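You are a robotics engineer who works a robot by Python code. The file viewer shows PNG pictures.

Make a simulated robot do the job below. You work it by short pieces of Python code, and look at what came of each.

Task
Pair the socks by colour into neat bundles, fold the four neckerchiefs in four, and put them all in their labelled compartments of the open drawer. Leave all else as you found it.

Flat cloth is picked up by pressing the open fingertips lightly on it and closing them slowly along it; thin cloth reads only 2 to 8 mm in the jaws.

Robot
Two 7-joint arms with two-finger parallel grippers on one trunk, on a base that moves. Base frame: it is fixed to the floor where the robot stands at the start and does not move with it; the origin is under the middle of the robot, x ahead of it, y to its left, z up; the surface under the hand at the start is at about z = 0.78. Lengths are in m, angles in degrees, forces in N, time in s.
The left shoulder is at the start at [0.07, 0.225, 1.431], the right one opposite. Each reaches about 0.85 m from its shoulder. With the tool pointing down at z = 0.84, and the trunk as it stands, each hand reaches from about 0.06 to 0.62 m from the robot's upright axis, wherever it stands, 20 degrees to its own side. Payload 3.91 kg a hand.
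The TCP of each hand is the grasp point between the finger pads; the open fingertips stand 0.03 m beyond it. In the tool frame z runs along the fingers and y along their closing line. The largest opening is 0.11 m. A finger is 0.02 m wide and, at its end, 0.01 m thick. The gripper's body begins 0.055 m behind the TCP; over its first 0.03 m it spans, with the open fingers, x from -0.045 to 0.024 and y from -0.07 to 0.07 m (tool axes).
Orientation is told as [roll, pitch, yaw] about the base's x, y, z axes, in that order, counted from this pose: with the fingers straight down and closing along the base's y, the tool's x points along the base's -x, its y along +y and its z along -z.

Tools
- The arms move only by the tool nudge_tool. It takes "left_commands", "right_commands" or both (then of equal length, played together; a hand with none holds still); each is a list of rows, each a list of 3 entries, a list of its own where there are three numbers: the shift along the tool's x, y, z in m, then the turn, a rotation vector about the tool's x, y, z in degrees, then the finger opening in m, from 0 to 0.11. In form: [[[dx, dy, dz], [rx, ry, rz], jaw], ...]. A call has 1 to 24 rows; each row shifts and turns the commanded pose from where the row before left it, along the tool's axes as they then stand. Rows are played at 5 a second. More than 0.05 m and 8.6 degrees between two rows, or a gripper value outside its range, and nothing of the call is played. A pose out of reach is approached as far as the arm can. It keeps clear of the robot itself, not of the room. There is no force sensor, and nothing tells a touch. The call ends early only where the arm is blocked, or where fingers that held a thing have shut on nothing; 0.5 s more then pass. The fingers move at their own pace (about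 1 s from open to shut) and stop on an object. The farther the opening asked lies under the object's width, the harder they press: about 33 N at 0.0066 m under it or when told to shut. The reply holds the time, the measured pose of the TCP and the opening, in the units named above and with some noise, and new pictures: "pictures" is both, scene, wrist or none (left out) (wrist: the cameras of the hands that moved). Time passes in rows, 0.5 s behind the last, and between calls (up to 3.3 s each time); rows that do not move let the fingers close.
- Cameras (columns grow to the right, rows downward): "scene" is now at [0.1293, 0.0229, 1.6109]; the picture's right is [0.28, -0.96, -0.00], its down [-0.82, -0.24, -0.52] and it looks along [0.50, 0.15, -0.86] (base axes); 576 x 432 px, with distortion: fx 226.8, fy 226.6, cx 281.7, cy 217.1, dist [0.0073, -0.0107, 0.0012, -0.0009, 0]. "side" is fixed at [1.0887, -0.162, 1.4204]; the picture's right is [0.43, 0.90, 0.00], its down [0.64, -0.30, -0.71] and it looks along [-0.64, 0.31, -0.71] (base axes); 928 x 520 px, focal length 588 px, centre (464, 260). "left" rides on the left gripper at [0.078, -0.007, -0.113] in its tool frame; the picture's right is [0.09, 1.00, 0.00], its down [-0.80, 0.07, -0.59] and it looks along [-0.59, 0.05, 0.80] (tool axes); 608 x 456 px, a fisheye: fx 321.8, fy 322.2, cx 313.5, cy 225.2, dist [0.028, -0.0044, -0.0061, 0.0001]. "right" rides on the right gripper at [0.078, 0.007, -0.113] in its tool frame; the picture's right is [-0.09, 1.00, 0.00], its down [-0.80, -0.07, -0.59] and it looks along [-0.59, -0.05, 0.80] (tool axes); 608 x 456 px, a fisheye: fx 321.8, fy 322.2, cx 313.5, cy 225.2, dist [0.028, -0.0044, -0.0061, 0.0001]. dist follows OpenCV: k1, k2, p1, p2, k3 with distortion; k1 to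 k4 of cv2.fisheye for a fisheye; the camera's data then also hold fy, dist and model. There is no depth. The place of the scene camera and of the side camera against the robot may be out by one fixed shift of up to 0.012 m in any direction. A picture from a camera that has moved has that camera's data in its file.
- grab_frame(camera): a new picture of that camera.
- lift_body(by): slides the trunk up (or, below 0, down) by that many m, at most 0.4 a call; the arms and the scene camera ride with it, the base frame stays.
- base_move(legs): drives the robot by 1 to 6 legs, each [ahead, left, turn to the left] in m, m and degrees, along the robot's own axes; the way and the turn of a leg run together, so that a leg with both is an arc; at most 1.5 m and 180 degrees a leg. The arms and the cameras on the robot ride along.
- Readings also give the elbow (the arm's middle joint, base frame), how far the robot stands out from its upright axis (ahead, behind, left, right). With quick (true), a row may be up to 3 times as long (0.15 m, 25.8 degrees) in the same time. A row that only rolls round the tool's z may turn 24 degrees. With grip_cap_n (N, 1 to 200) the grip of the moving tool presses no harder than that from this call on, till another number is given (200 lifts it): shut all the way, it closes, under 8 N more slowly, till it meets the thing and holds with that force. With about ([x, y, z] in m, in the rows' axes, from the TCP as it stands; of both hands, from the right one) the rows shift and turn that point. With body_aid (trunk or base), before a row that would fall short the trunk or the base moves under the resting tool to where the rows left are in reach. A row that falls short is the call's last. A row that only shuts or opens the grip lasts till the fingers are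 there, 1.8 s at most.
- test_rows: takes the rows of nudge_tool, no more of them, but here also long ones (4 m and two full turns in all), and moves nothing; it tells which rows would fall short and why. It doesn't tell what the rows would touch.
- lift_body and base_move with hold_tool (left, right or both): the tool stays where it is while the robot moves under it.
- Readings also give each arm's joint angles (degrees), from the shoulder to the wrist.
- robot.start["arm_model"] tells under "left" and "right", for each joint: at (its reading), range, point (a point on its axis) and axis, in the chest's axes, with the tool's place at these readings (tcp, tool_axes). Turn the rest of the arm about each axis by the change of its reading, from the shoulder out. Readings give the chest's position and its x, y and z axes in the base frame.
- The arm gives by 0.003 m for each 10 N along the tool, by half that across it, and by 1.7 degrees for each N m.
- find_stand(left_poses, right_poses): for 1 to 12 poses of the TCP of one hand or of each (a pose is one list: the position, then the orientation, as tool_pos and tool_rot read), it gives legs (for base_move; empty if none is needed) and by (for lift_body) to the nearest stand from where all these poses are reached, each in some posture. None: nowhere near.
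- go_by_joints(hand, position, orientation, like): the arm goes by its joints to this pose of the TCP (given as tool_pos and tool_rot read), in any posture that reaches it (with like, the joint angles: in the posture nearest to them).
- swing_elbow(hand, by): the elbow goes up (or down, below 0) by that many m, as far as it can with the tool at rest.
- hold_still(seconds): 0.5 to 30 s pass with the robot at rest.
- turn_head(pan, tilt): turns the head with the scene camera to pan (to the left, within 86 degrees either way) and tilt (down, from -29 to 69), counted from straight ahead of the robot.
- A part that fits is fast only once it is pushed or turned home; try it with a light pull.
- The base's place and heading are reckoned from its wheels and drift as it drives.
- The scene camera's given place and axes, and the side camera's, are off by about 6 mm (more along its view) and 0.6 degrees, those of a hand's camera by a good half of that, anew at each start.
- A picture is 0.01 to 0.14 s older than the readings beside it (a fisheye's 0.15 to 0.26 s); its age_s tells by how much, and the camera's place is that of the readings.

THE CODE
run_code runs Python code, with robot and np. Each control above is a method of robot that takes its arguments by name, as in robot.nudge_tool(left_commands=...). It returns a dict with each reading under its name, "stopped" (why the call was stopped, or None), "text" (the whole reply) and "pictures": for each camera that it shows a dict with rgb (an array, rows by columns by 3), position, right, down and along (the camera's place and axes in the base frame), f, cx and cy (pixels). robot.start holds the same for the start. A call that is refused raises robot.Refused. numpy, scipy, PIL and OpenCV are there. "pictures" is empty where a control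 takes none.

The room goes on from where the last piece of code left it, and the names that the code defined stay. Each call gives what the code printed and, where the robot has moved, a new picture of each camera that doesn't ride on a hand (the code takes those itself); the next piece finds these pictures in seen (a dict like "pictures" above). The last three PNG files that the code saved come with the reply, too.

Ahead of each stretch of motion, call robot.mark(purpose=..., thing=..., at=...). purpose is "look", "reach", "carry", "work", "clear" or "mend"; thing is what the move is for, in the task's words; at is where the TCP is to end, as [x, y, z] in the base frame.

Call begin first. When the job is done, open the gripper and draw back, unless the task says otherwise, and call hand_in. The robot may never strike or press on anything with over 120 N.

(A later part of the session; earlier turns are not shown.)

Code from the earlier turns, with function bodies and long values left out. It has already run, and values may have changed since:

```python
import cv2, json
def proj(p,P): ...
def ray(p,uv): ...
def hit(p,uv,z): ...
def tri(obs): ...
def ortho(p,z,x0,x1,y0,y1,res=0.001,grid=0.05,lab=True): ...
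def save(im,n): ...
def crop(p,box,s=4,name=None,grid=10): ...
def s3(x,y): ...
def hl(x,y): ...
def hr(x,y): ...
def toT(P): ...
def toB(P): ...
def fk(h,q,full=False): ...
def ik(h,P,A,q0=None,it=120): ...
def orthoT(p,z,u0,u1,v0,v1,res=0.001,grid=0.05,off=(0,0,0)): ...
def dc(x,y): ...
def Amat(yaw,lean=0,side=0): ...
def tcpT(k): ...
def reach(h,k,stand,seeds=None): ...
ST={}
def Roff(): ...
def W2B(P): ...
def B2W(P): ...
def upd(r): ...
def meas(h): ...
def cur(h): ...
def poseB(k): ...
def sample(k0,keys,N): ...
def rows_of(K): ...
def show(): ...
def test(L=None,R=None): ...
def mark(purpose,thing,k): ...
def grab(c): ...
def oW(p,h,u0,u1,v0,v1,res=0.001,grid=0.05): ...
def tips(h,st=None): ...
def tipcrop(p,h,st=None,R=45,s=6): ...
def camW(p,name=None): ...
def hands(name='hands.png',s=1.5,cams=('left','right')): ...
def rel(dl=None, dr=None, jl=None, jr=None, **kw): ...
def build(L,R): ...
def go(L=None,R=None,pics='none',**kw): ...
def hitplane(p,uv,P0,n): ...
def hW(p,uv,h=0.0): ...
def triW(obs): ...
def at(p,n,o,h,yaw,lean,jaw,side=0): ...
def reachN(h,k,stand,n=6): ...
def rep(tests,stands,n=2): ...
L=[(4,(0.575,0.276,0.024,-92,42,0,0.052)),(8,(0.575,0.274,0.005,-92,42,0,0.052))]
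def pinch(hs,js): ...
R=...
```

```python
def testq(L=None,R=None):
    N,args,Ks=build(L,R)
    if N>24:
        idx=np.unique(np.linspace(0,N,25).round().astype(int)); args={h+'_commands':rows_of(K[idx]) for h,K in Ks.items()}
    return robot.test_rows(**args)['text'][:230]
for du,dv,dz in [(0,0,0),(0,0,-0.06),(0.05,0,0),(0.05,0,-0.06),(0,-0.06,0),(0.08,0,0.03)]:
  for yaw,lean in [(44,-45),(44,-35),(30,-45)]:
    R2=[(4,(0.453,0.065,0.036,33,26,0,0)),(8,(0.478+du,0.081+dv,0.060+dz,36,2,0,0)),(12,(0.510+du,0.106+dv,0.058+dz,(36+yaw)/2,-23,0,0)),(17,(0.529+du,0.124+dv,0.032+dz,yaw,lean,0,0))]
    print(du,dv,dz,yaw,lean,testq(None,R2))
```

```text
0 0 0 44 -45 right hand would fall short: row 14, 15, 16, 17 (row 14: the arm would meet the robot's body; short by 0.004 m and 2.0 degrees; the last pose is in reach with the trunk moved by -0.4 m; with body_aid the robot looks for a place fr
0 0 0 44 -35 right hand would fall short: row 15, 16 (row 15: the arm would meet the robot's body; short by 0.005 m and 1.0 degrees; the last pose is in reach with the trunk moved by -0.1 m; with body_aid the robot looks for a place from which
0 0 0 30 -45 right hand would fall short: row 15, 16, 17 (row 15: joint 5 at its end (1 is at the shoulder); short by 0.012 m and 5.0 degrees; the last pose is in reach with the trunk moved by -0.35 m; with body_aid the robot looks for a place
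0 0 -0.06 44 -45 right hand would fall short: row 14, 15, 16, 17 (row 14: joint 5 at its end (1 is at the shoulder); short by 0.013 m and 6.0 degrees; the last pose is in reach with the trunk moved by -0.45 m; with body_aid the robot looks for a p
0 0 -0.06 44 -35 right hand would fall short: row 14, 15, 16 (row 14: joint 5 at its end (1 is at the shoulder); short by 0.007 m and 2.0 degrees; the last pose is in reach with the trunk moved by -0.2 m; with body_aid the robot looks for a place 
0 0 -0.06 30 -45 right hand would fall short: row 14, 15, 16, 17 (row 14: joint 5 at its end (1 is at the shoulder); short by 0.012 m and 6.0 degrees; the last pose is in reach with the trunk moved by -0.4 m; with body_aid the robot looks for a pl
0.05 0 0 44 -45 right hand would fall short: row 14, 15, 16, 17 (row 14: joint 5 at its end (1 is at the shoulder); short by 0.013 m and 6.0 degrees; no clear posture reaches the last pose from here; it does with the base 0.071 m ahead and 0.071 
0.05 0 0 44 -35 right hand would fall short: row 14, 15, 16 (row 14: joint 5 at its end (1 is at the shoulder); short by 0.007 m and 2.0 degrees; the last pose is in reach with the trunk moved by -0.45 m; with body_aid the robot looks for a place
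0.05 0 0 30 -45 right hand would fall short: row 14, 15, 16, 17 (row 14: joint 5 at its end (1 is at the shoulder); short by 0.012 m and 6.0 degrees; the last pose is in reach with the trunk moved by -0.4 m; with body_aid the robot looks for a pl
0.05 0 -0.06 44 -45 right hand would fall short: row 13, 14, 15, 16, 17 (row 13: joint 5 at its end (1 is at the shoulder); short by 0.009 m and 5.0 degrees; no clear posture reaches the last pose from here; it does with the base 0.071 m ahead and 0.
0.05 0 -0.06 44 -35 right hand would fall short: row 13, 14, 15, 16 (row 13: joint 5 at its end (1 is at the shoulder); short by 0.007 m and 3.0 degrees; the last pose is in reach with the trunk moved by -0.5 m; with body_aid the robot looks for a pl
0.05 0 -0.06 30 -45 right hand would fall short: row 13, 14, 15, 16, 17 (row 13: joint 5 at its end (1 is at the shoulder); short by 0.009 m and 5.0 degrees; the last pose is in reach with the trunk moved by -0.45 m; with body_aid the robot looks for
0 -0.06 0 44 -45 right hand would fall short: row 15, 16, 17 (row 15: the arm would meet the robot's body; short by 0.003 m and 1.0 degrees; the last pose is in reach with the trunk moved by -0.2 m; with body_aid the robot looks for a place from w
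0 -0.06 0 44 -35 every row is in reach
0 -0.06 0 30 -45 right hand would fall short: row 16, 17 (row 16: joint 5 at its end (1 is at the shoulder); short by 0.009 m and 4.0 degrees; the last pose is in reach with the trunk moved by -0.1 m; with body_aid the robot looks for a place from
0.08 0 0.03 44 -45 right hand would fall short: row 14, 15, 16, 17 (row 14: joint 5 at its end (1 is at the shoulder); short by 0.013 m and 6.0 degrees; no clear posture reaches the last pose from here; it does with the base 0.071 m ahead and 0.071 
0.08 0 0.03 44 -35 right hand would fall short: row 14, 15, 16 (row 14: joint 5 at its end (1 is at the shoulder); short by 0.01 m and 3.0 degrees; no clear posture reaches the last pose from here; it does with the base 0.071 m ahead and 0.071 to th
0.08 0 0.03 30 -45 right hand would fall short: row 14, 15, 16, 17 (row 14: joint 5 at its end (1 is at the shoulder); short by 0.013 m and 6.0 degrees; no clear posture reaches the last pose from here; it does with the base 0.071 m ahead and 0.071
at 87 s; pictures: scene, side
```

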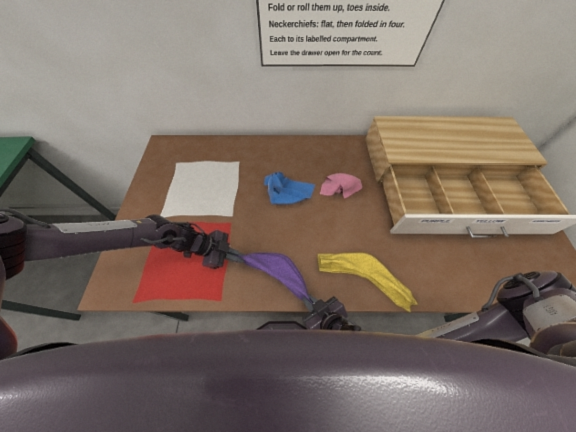

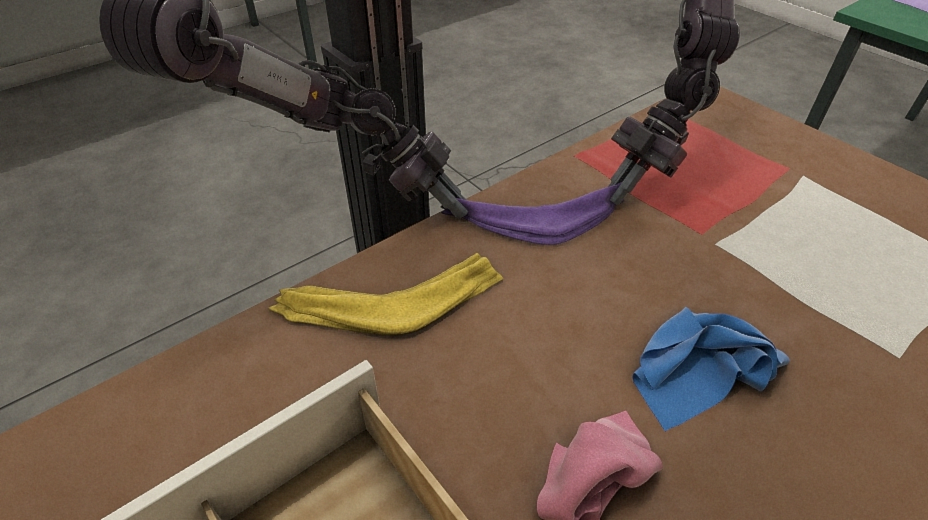

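```python
ok=None
for yaw,lean in [(38,-36),(44,-33),(38,-33),(44,-30),(38,-30),(44,-27),(40,-24)]:
    R=[(4,(0.453,0.065,0.036,33,27,0,0)),(8,(0.478,0.081,0.060,35,6,0,0)),(12,(0.512,0.107,0.056,(35+yaw)/2,-14,0,0)),(17,(0.532,0.126,0.030,yaw,lean,0,0))]
    t=testq(None,R); print(yaw,lean,t)
    if t.startswith('every'): ok=R; break
if ok:
    mark('work','purple pair',R[-1][1])
    r=go(None,R); show()
    P2=hands('h1.png')
```

```text
38 -36 right hand would fall short: row 16, 17 (row 16: joint 5 at its end (1 is at the shoulder); short by 0.009 m and 4.0 degrees; the last pose is in reach with the trunk moved by -0.15 m; with body_aid the robot looks for a place fro
44 -33 right hand would fall short: row 16, 17 (row 16: joint 5 at its end (1 is at the shoulder); short by 0.007 m and 3.0 degrees; the last pose is in reach with the trunk moved by -0.1 m; with body_aid the robot looks for a place from
38 -33 right hand would fall short: row 16, 17 (row 16: the arm would meet the robot's body; short by 0.006 m and 2.0 degrees; the last pose is in reach with the trunk moved by -0.1 m; with body_aid the robot looks for a place from which
44 -30 right hand would fall short: row 17 (row 17: the arm would meet the robot's body; short by 0.003 m and 1.0 degrees; the last pose is in reach with the trunk moved by -0.05 m; with body_aid the robot looks for a place from which th
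38 -30 right hand would fall short: row 17 (row 17: the arm would meet the robot's body; short by 0.003 m and 1.0 degrees; the last pose is in reach with the trunk moved by -0.05 m; with body_aid the robot looks for a place from which th
44 -27 every row is in reach
   right off [ 0.4  0.  -0.9] [ 0.  -0.2  0.2] w 0.0064
left uvh [0.5757 0.2725 0.0082] ypr [-92.1  42.3  -0.1] w 0.0066 q [58.8, 46.4, -115.2, 80.1, -17.7, 23.3, 31.9]
right uvh [0.5324 0.126  0.0291] ypr [ 44.  -27.2   0.2] w 0.0064 q [63.6, -15.5, -118.3, 41.5, -83.3, 6.4, 108.3]
t 91.1 base [0.179 0.137] 0.6 chest z 1.3613 stopped None
at 91 s; pictures: scene, side, h1.png
```

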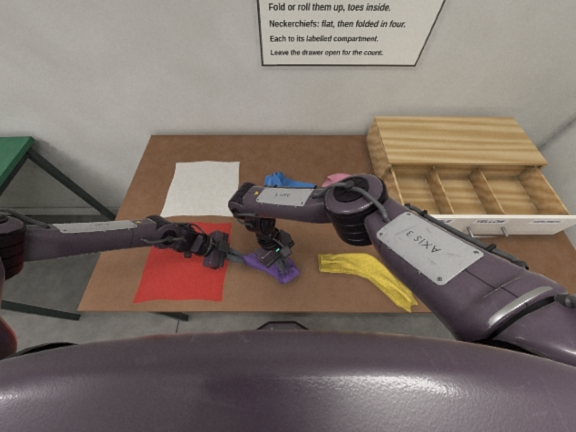

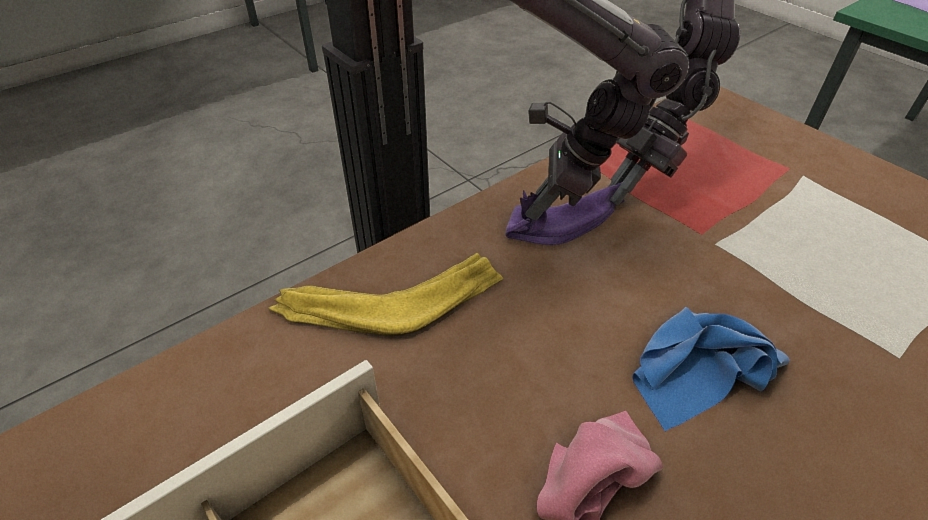

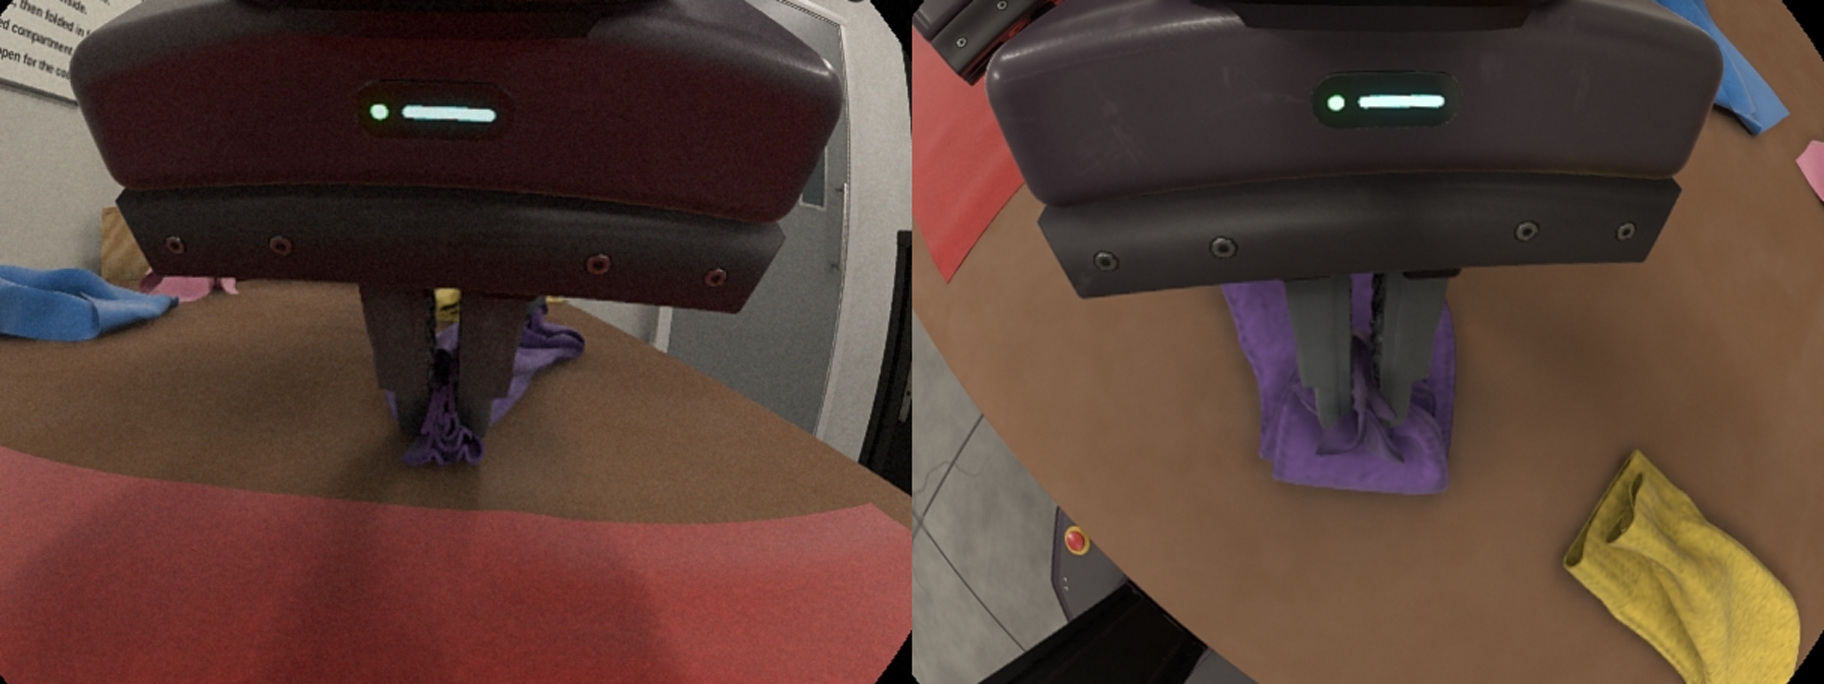

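```python
def hp(x,y,c='left'):
    if c=='right': x-=912
    return (607-((x+0.5)/1.5-0.5),455-((y+0.5)/1.5-0.5))
sdp=grab('side')
def bright(im,g=0.7): return (255*(im/255.)**g).astype(np.uint8)
save(np.hstack([bright(crop(sdp,(485,165,635,265),6)),bright(cv2.resize(P2['left']['rgb'][::-1,::-1][170:320,250:420],None,fx=4,fy=4,interpolation=cv2.INTER_CUBIC))]),'c.png')
print(hW(P2['right'],[hp(1278,480,'right'),hp(1447,492,'right')],0.01))
```

```text
[[0.4951 0.1309]
 [0.5319 0.078 ]]
at 91 s; pictures: c.png
```

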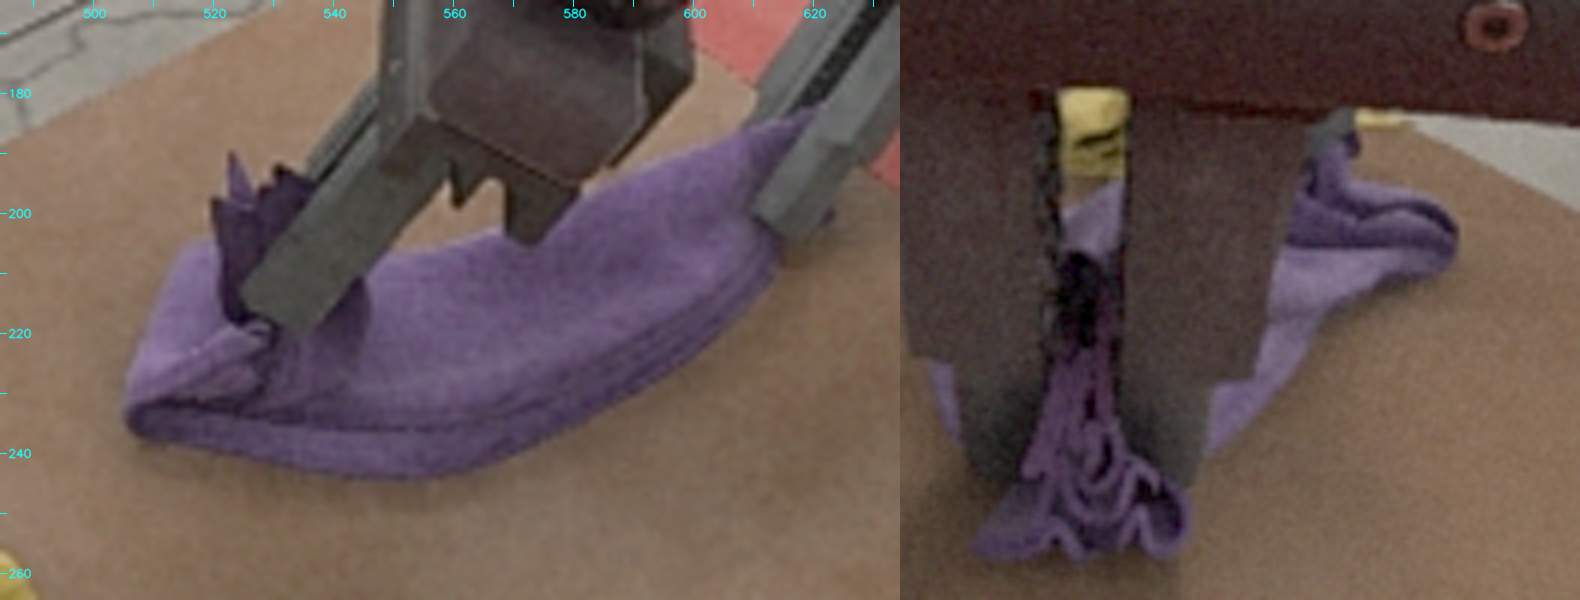

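```python
R=[(2,(0.535,0.129,0.026,44,-26,0,0)),(3,(0.536,0.130,0.026,44,-26,0,0.02)),(6,(0.539,0.133,0.03,44,-24,0,0.05))]
print(testq(None,R))
mark('clear','purple pair',R[-1][1])
r=go(None,R); 
P2=hands('h1.png'); sdp=grab('side')
save(bright(crop(sdp,(485,165,635,265),6)),'c.png')
```

```text
every row is in reach
   right off [ 0.  -0.2  0.1] [ 0.3 -0.3 -0. ] w 0.0498
at 93 s; pictures: scene, side, h1.png, c.png
```

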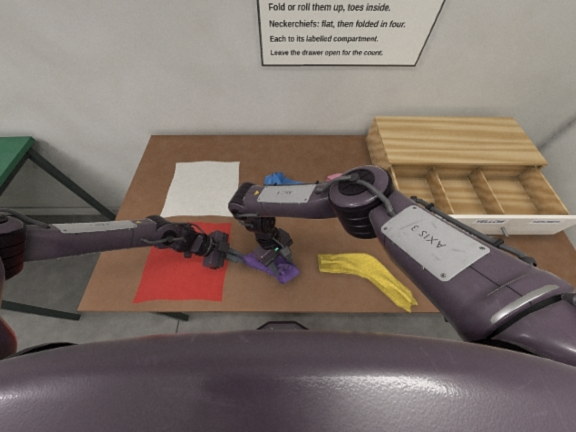

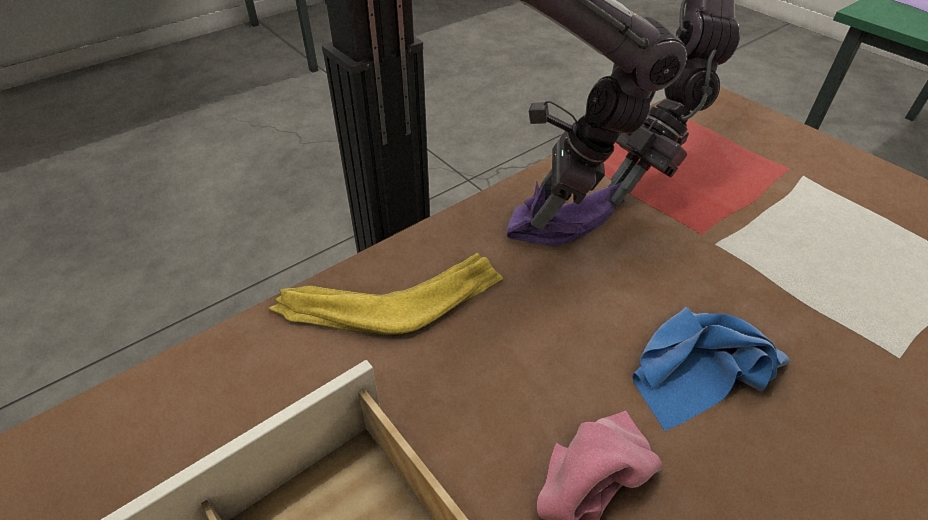

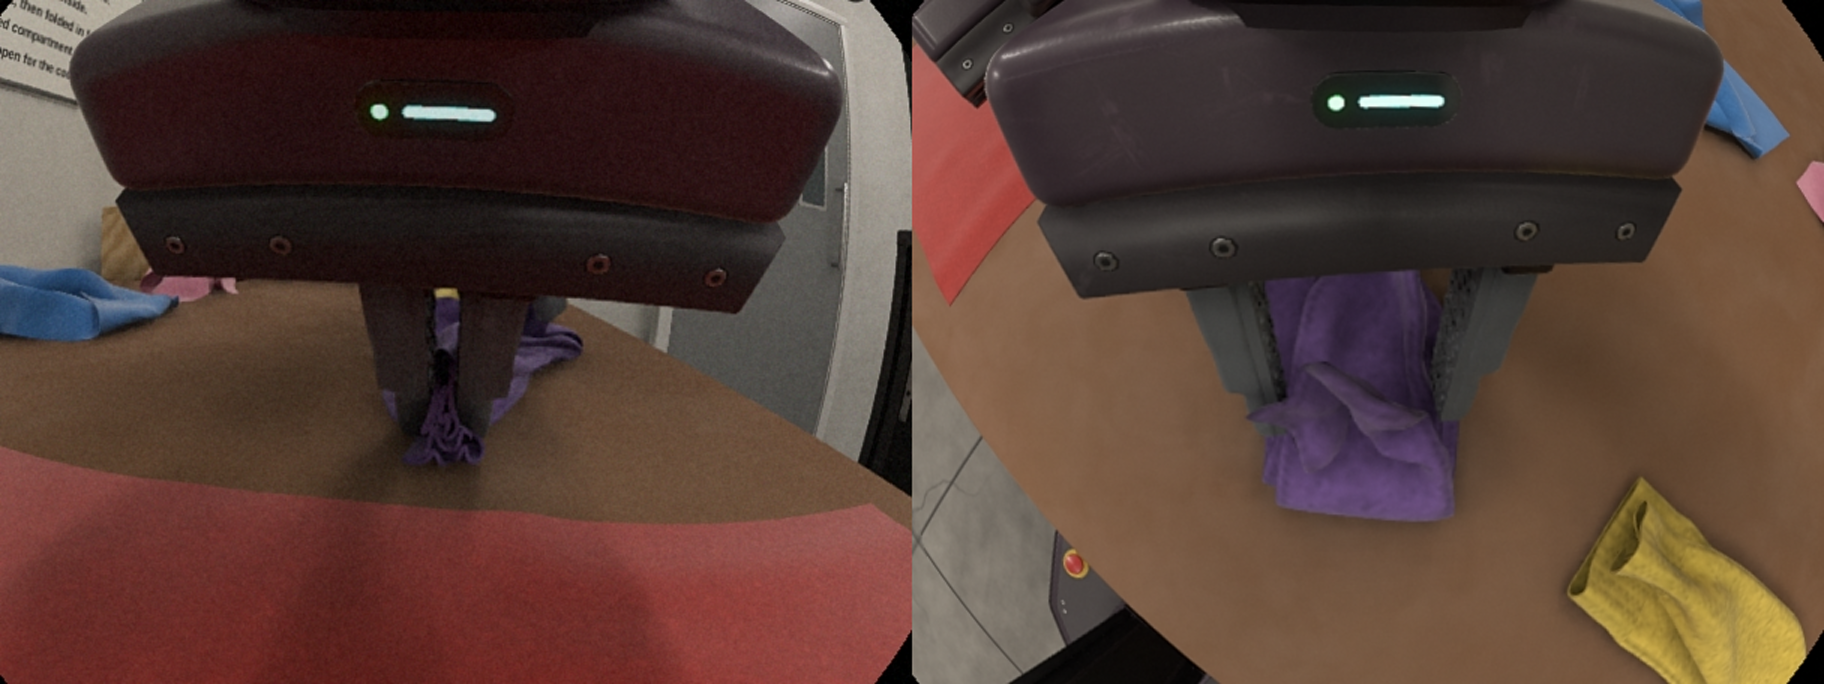

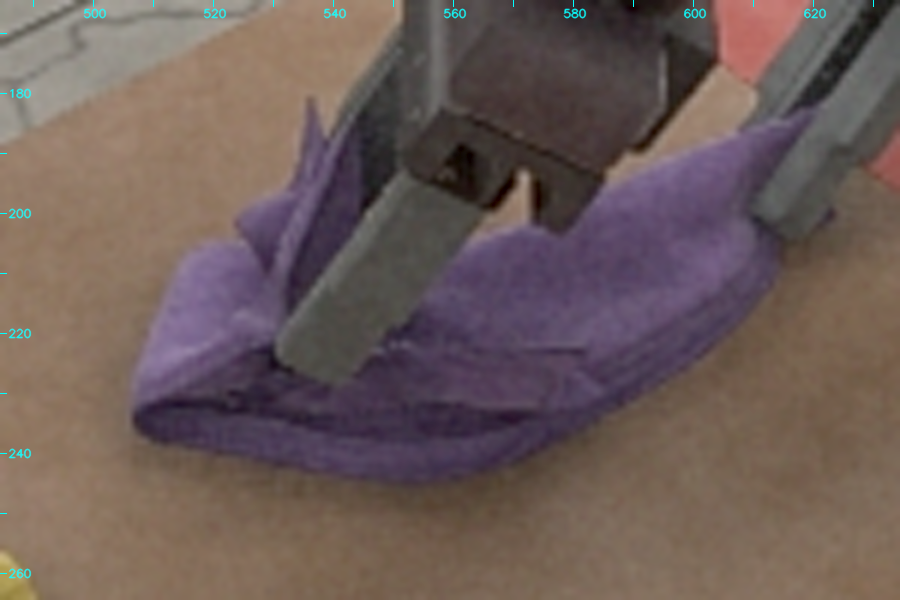

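```python
R=[(3,(0.543,0.137,0.034,44,-20,0,0.085)),(9,(0.525,0.12,0.085,44,5,0,0.085))]
print(testq(None,R))
r=go(None,R); 
P2=hands('h1.png'); sdp=grab('side')
save(bright(crop(sdp,(485,165,635,265),6)),'c.png')
```

```text
every row is in reach
   right off [-0.7 -0.4  0.3] [-0.1 -0.2 -0. ] w 0.0848
at 95 s; pictures: scene, side, h1.png, c.png
```

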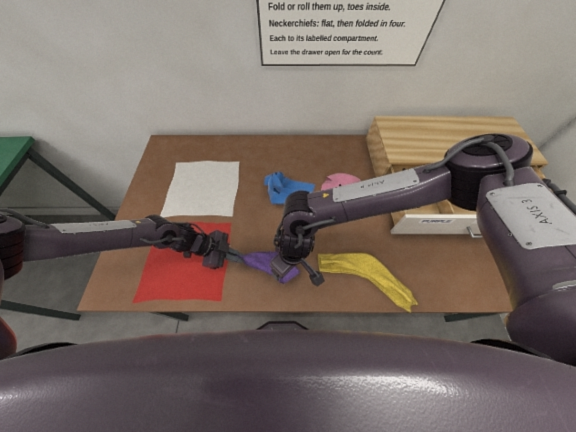

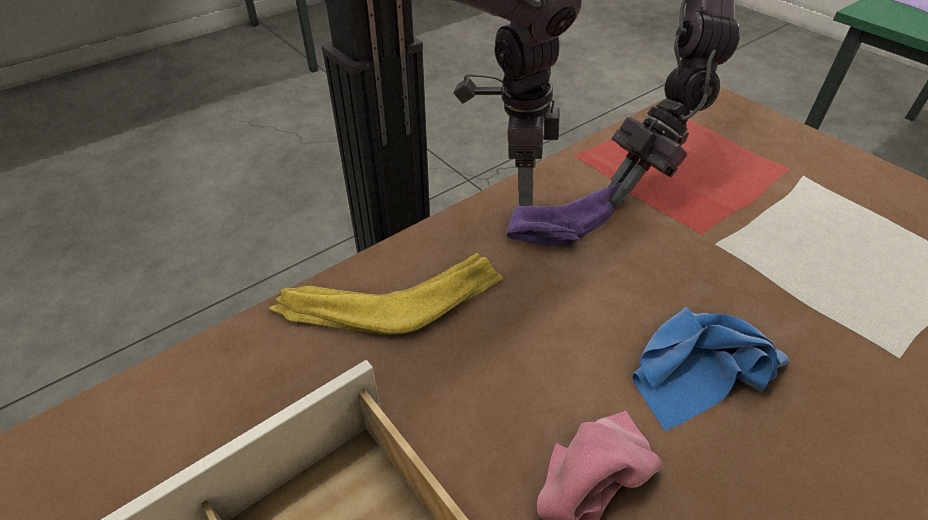

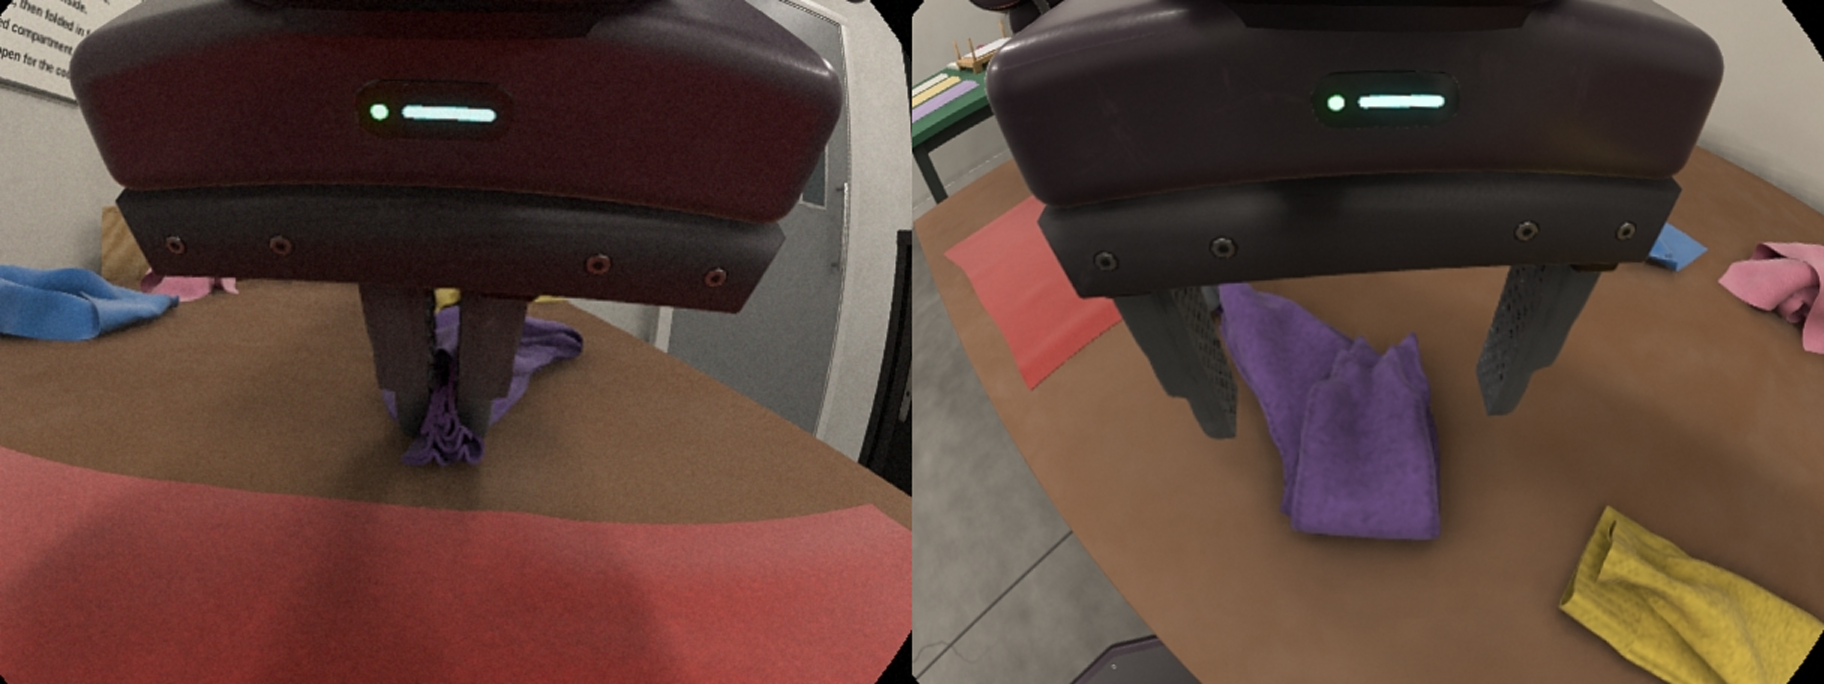

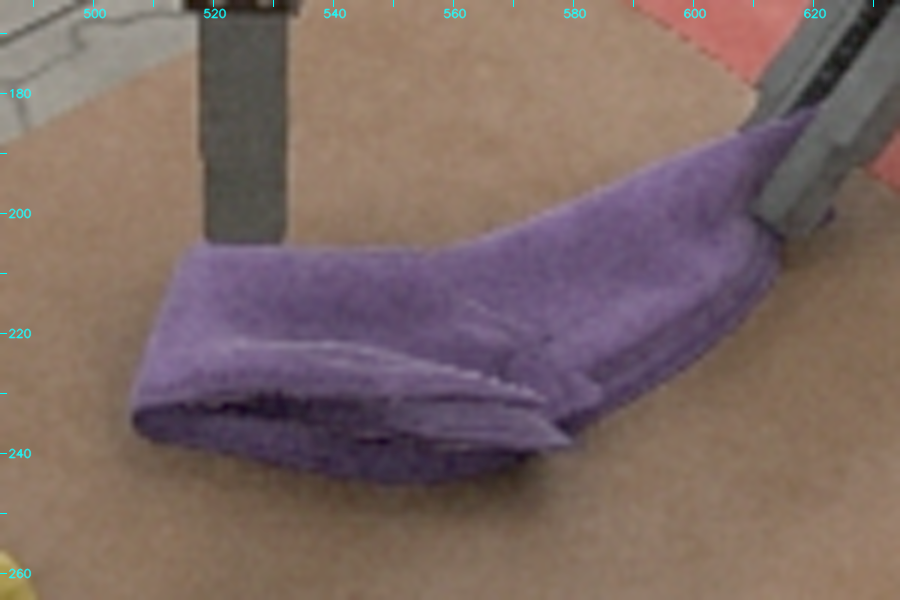

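```python
save(np.hstack([bright(oW(P2['right'],0.015,0.45,0.68,0.03,0.33,0.0004,0.02)),bright(oW(sdp,0.015,0.45,0.68,0.03,0.33,0.0004,0.02))]),'o.png')
print(triW([(sdp,(580,238)),(P2['right'],hp(1413,333,'right'))]),triW([(sdp,(575,232)),(P2['right'],hp(1413,333,'right'))]),triW([(sdp,(585,229)),(P2['right'],hp(1362,336,'right'))]))
```

```text
(array([0.618, 0.151, 0.021]), [0.0014, 0.0014]) (array([0.6101, 0.1465, 0.0306]), [0.0016, 0.0016]) (array([0.6041, 0.1774, 0.0139]), [0.0002, 0.0002])
at 95 s; pictures: o.png
```

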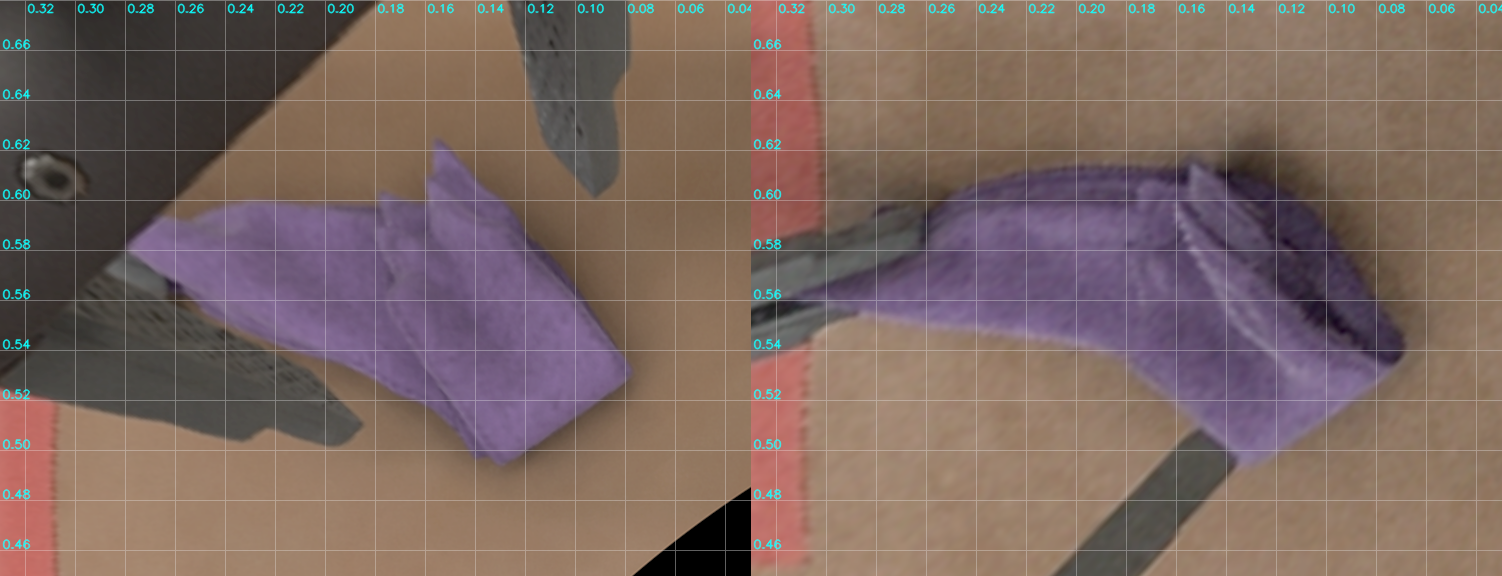

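```python
R=[(5,(0.60,0.122,0.07,50,5,0,0.02)),(7,(0.632,0.122,0.045,55,5,0,0.0)),(10,(0.634,0.125,0.015,55,5,0,0)),(18,(0.588,0.157,0.015,55,5,0,0)),(22,(0.588,0.145,0.075,55,8,0,0))]
print(testq(None,R))
mark('work','purple pair',R[3][1])
r=go(None,R); 
P2=hands('h1.png'); sdp=grab('side')
save(np.hstack([bright(oW(P2['right'],0.015,0.45,0.68,0.03,0.33,0.0004,0.02)),bright(oW(sdp,0.015,0.45,0.68,0.03,0.33,0.0004,0.02))]),'o.png')
```

```text
every row is in reach
   right off [ 0.  -0.4  0.3] [-0.1  0.2  0. ] w 0.0
at 100 s; pictures: scene, side, h1.png, o.png
```

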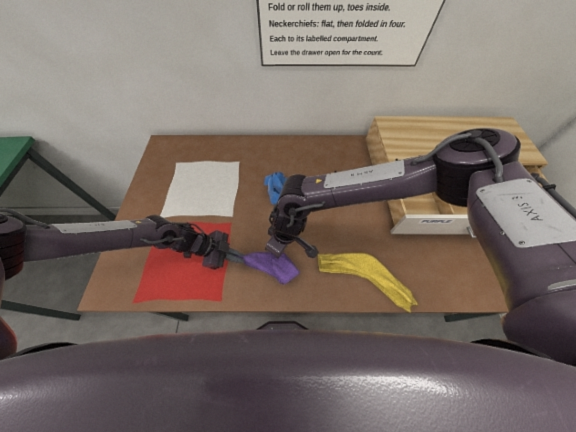

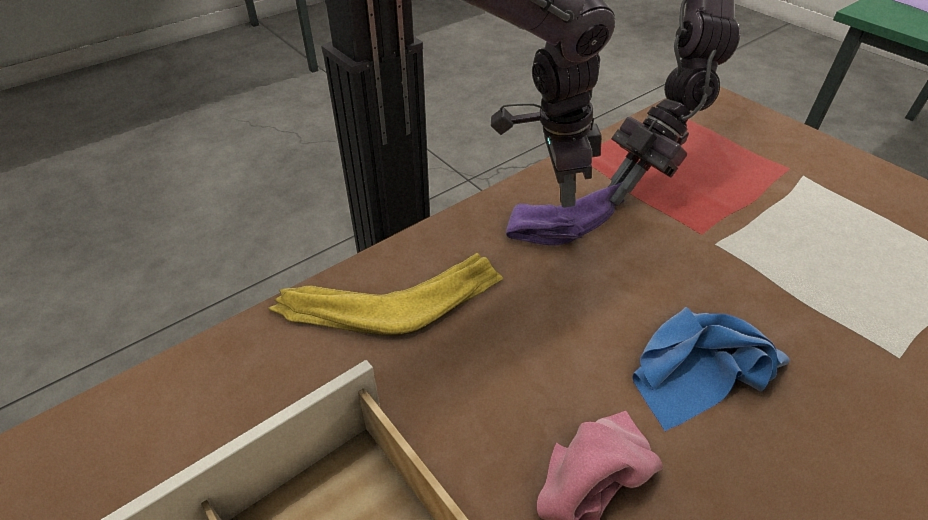

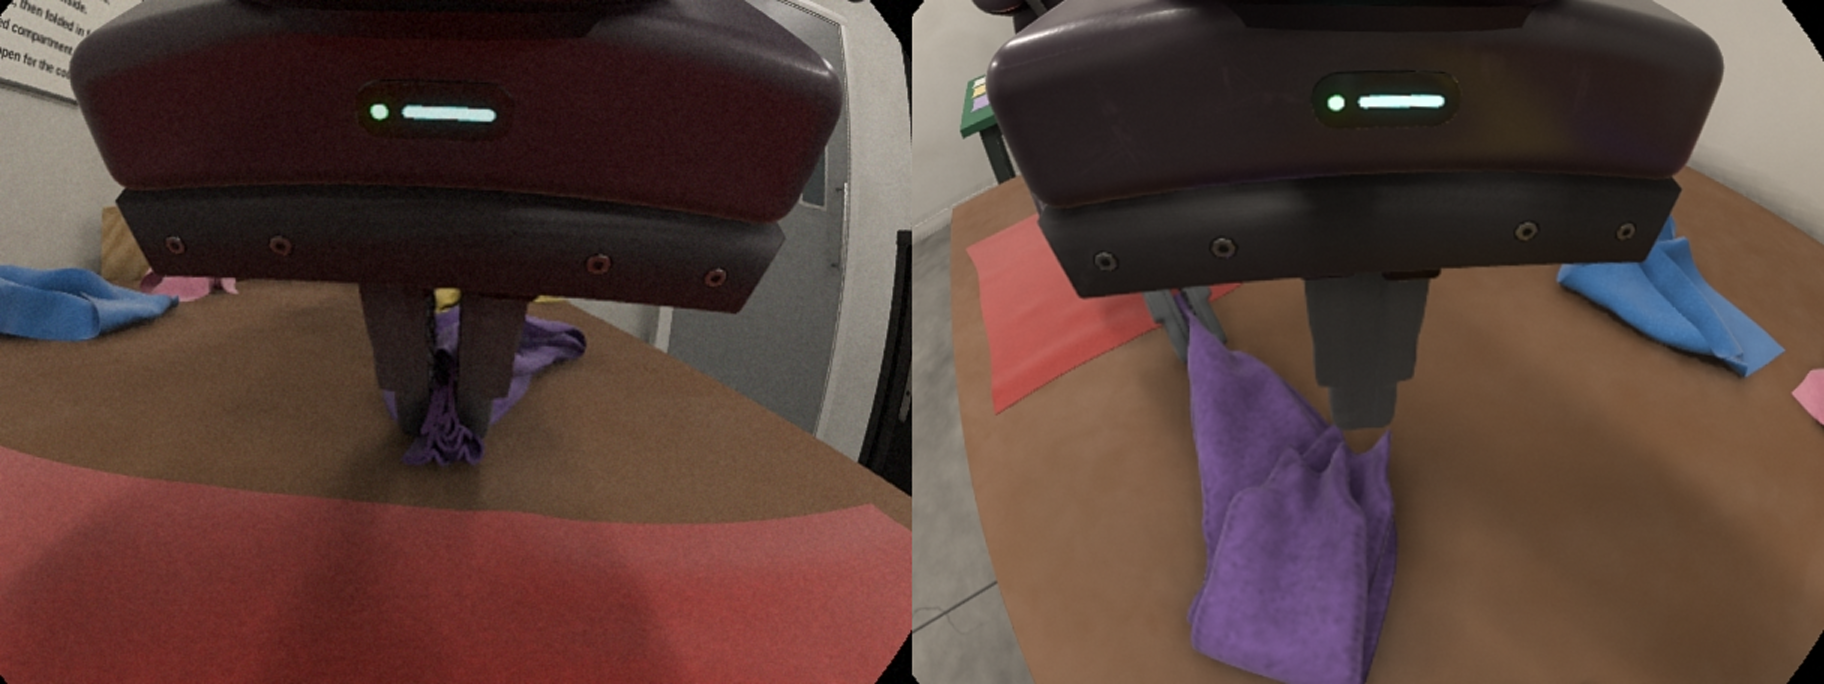

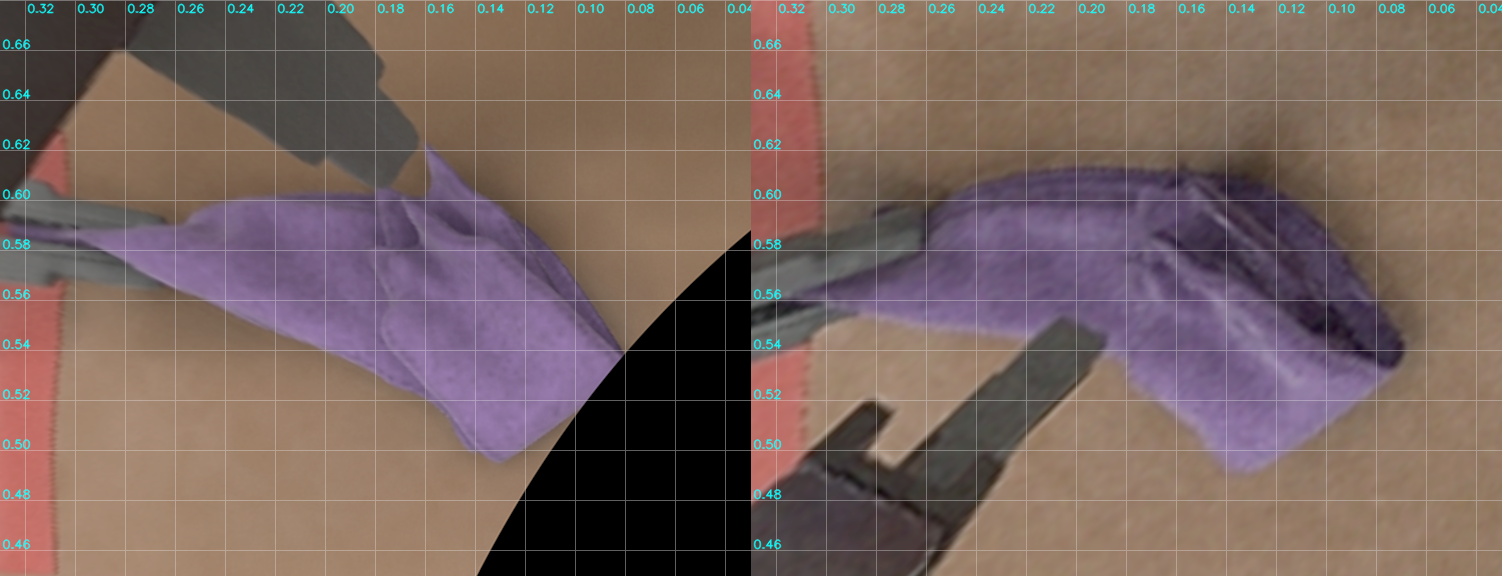

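```python
ok=None
for lean in (-45,-40,-35,-30,-25):
    L=[(3,(0.575,0.272,0.016,-92,40,0,0)),(8,(0.575,0.255,0.055,-93,20,0,0)),(12,(0.573,0.215,0.08,-95,0,0,0)),(16,(0.568,0.17,0.072,-98,lean*0.55,0,0)),(21,(0.563,0.14,0.045,-101,lean,0,0))]
    R=[(5,(0.56,0.02,0.10,55,10,0,0.03)),(14,(0.50,-0.16,0.10,55,15,0,0.10))]
    t=testq(L,R); print(lean,t)
    if t.startswith('every'): ok=L; break
if ok:
    mark('work','purple pair',L[-1][1])
    r=go(L,R); show()
    P2=hands('h1.png'); sdp=grab('side')
    save(bright(crop(sdp,(485,165,635,265),6)),'c.png')
```

```text
-45 left hand would fall short: row 18, 19, 20, 21 (row 18: joint 5 at its end (1 is at the shoulder); short by 0.014 m and 5.0 degrees; no clear posture reaches the last pose from here; it does with the base 0.0 m ahead and -0.2 to t
-40 left hand would fall short: row 18, 19, 20, 21 (row 18: the arm would meet the robot's body; short by 0.007 m and 3.0 degrees; no clear posture reaches the last pose from here; it does with the base -0.141 m ahead and -0.141 to th
-35 left hand would fall short: row 19, 20, 21 (row 19: joint 5 at its end (1 is at the shoulder); short by 0.012 m and 4.0 degrees; no clear posture reaches the last pose from here; it does with the base 0.1 m ahead and 0.0 to the le
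-30 left hand would fall short: row 20 (row 20: the arm would meet the robot's body; short by 0.009 m and 2.0 degrees; no clear posture reaches the last pose from here; it does with the base 0.1 m ahead and 0.0 to the left; it does wi
-25 every row is in reach
   left off [-0.6  2.  -1.8] [ 0.3 -0.2  0.1] w 0.0064
   right off [ 0.  -0.2  0.7] [ 0.1 -0.2  0.1] w 0.1001
left uvh [0.5624 0.142  0.0432] ypr [-1.007e+02 -2.520e+01  1.000e-01] w 0.0064 q [68.9, -18.1, -124.4, 58.3, -80.6, -11.7, 73.7]
right uvh [ 0.5    -0.1602  0.1007] ypr [55.1 14.8  0.1] w 0.1001 q [80.9, 84.2, -125.9, 120.1, -35.9, -14.5, 59.2]
t 105.8 base [0.179 0.137] 0.6 chest z 1.3609 stopped None
at 106 s; pictures: scene, side, h1.png, c.png
```

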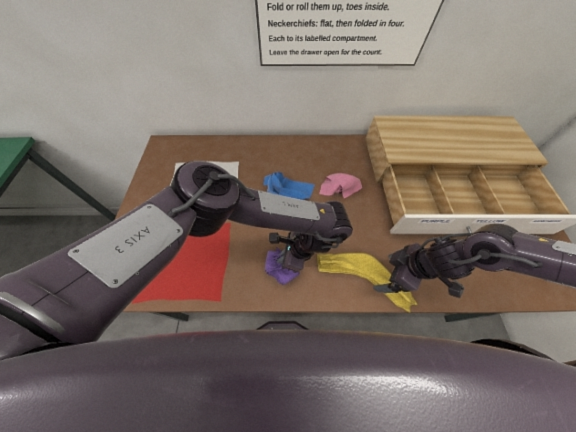

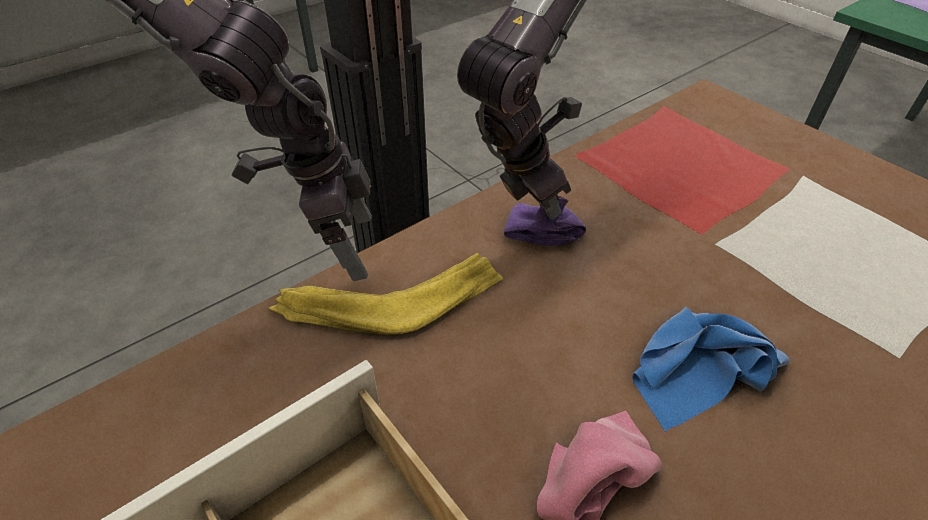

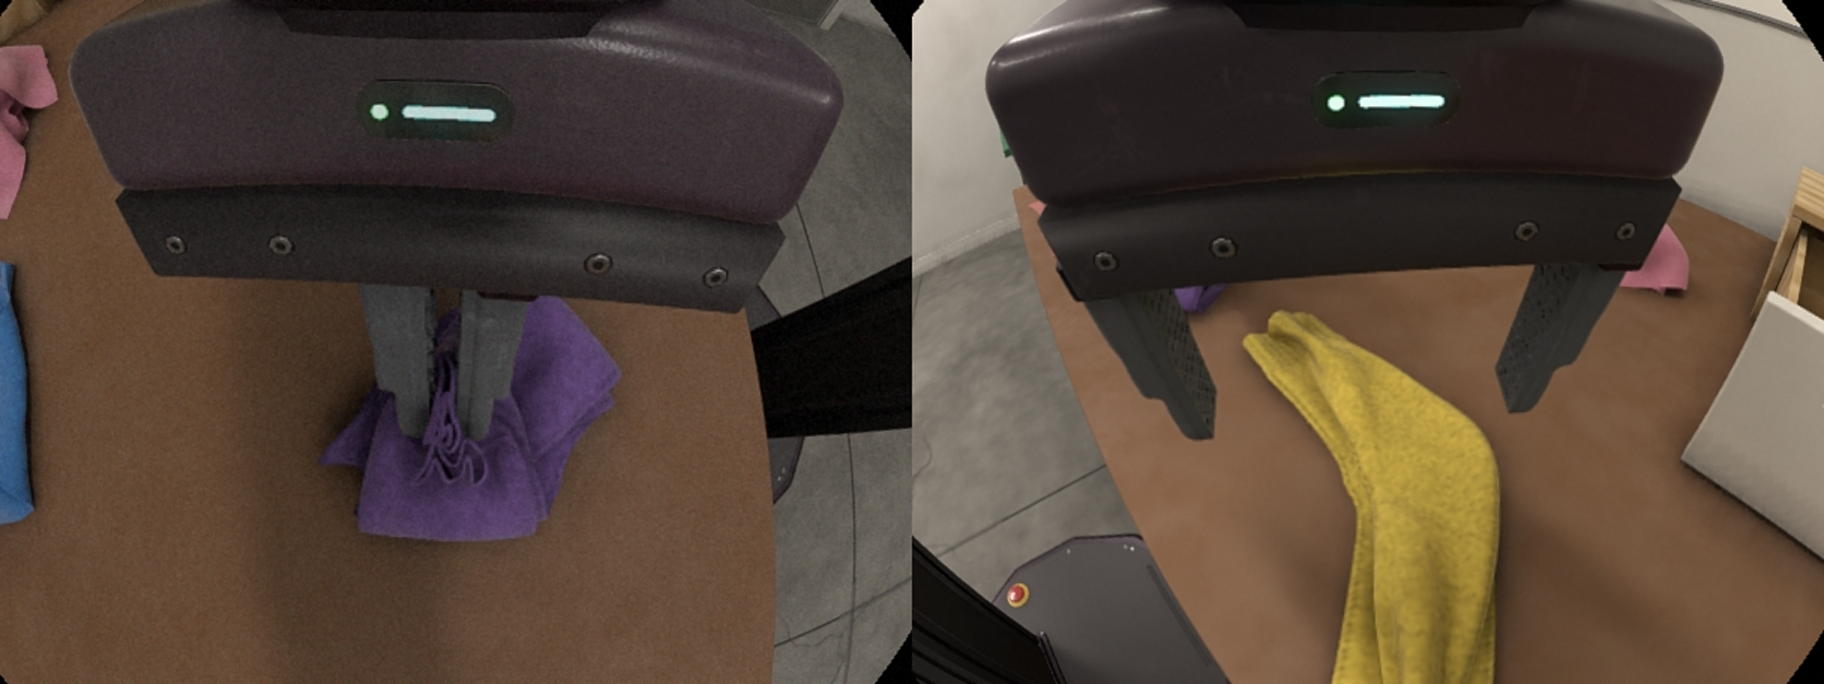

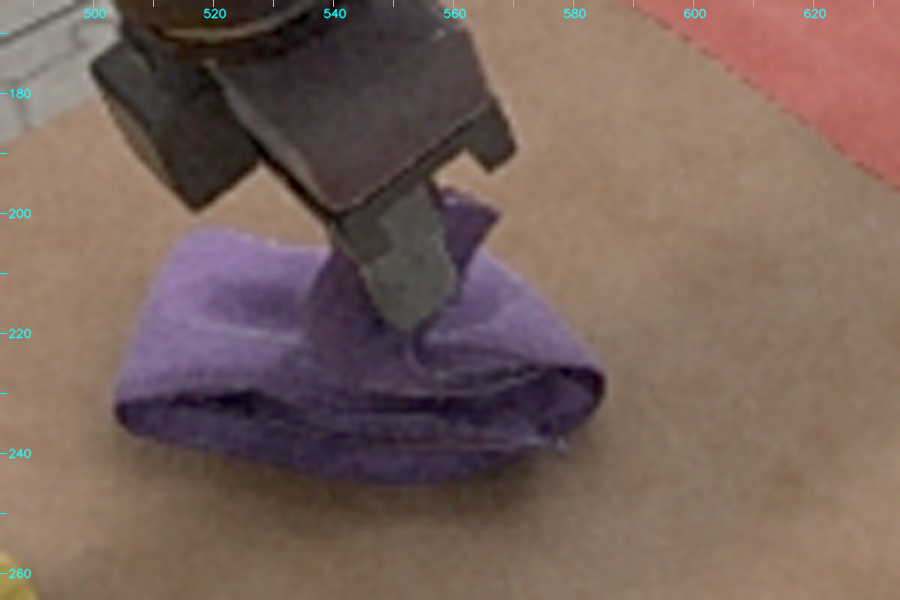

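```python
L=[(2,(0.5615,0.138,0.038,-100,-23,0,0)),(3,(0.561,0.137,0.038,-100,-22,0,0.025)),(7,(0.56,0.134,0.042,-101,-19,0,0.095)),(13,(0.55,0.15,0.085,-112,3,0,0.11))]
print(testq(L))
mark('clear','purple pair',L[-1][1])
r=go(L); show()
P2=hands('h1.png'); sdp=grab('side')
save(bright(crop(sdp,(485,165,635,265),6)),'c.png')
save(np.hstack([bright(oW(P2['left'],0.02,0.45,0.68,0.0,0.25,0.0004,0.02)),bright(oW(sdp,0.02,0.45,0.68,0.0,0.25,0.0004,0.02))]),'o.png')
```

```text
every row is in reach
   left off [ 0.  -0.4  0.7] [-0.1 -0.2 -0.2] w 0.1079
left uvh [0.55   0.1496 0.0857] ypr [-112.1    2.8   -0.2] w 0.1079 q [79.1, 13.0, -116.8, 94.3, -59.1, -11.2, 57.7]
right uvh [ 0.5001 -0.1601  0.1006] ypr [55.1 14.8  0.1] w 0.1001 q [80.8, 84.2, -125.9, 119.9, -35.7, -14.4, 58.9]
t 108.7 base [0.179 0.137] 0.6 chest z 1.3615 stopped None
at 109 s; pictures: scene, side, h1.png, c.png, o.png
```

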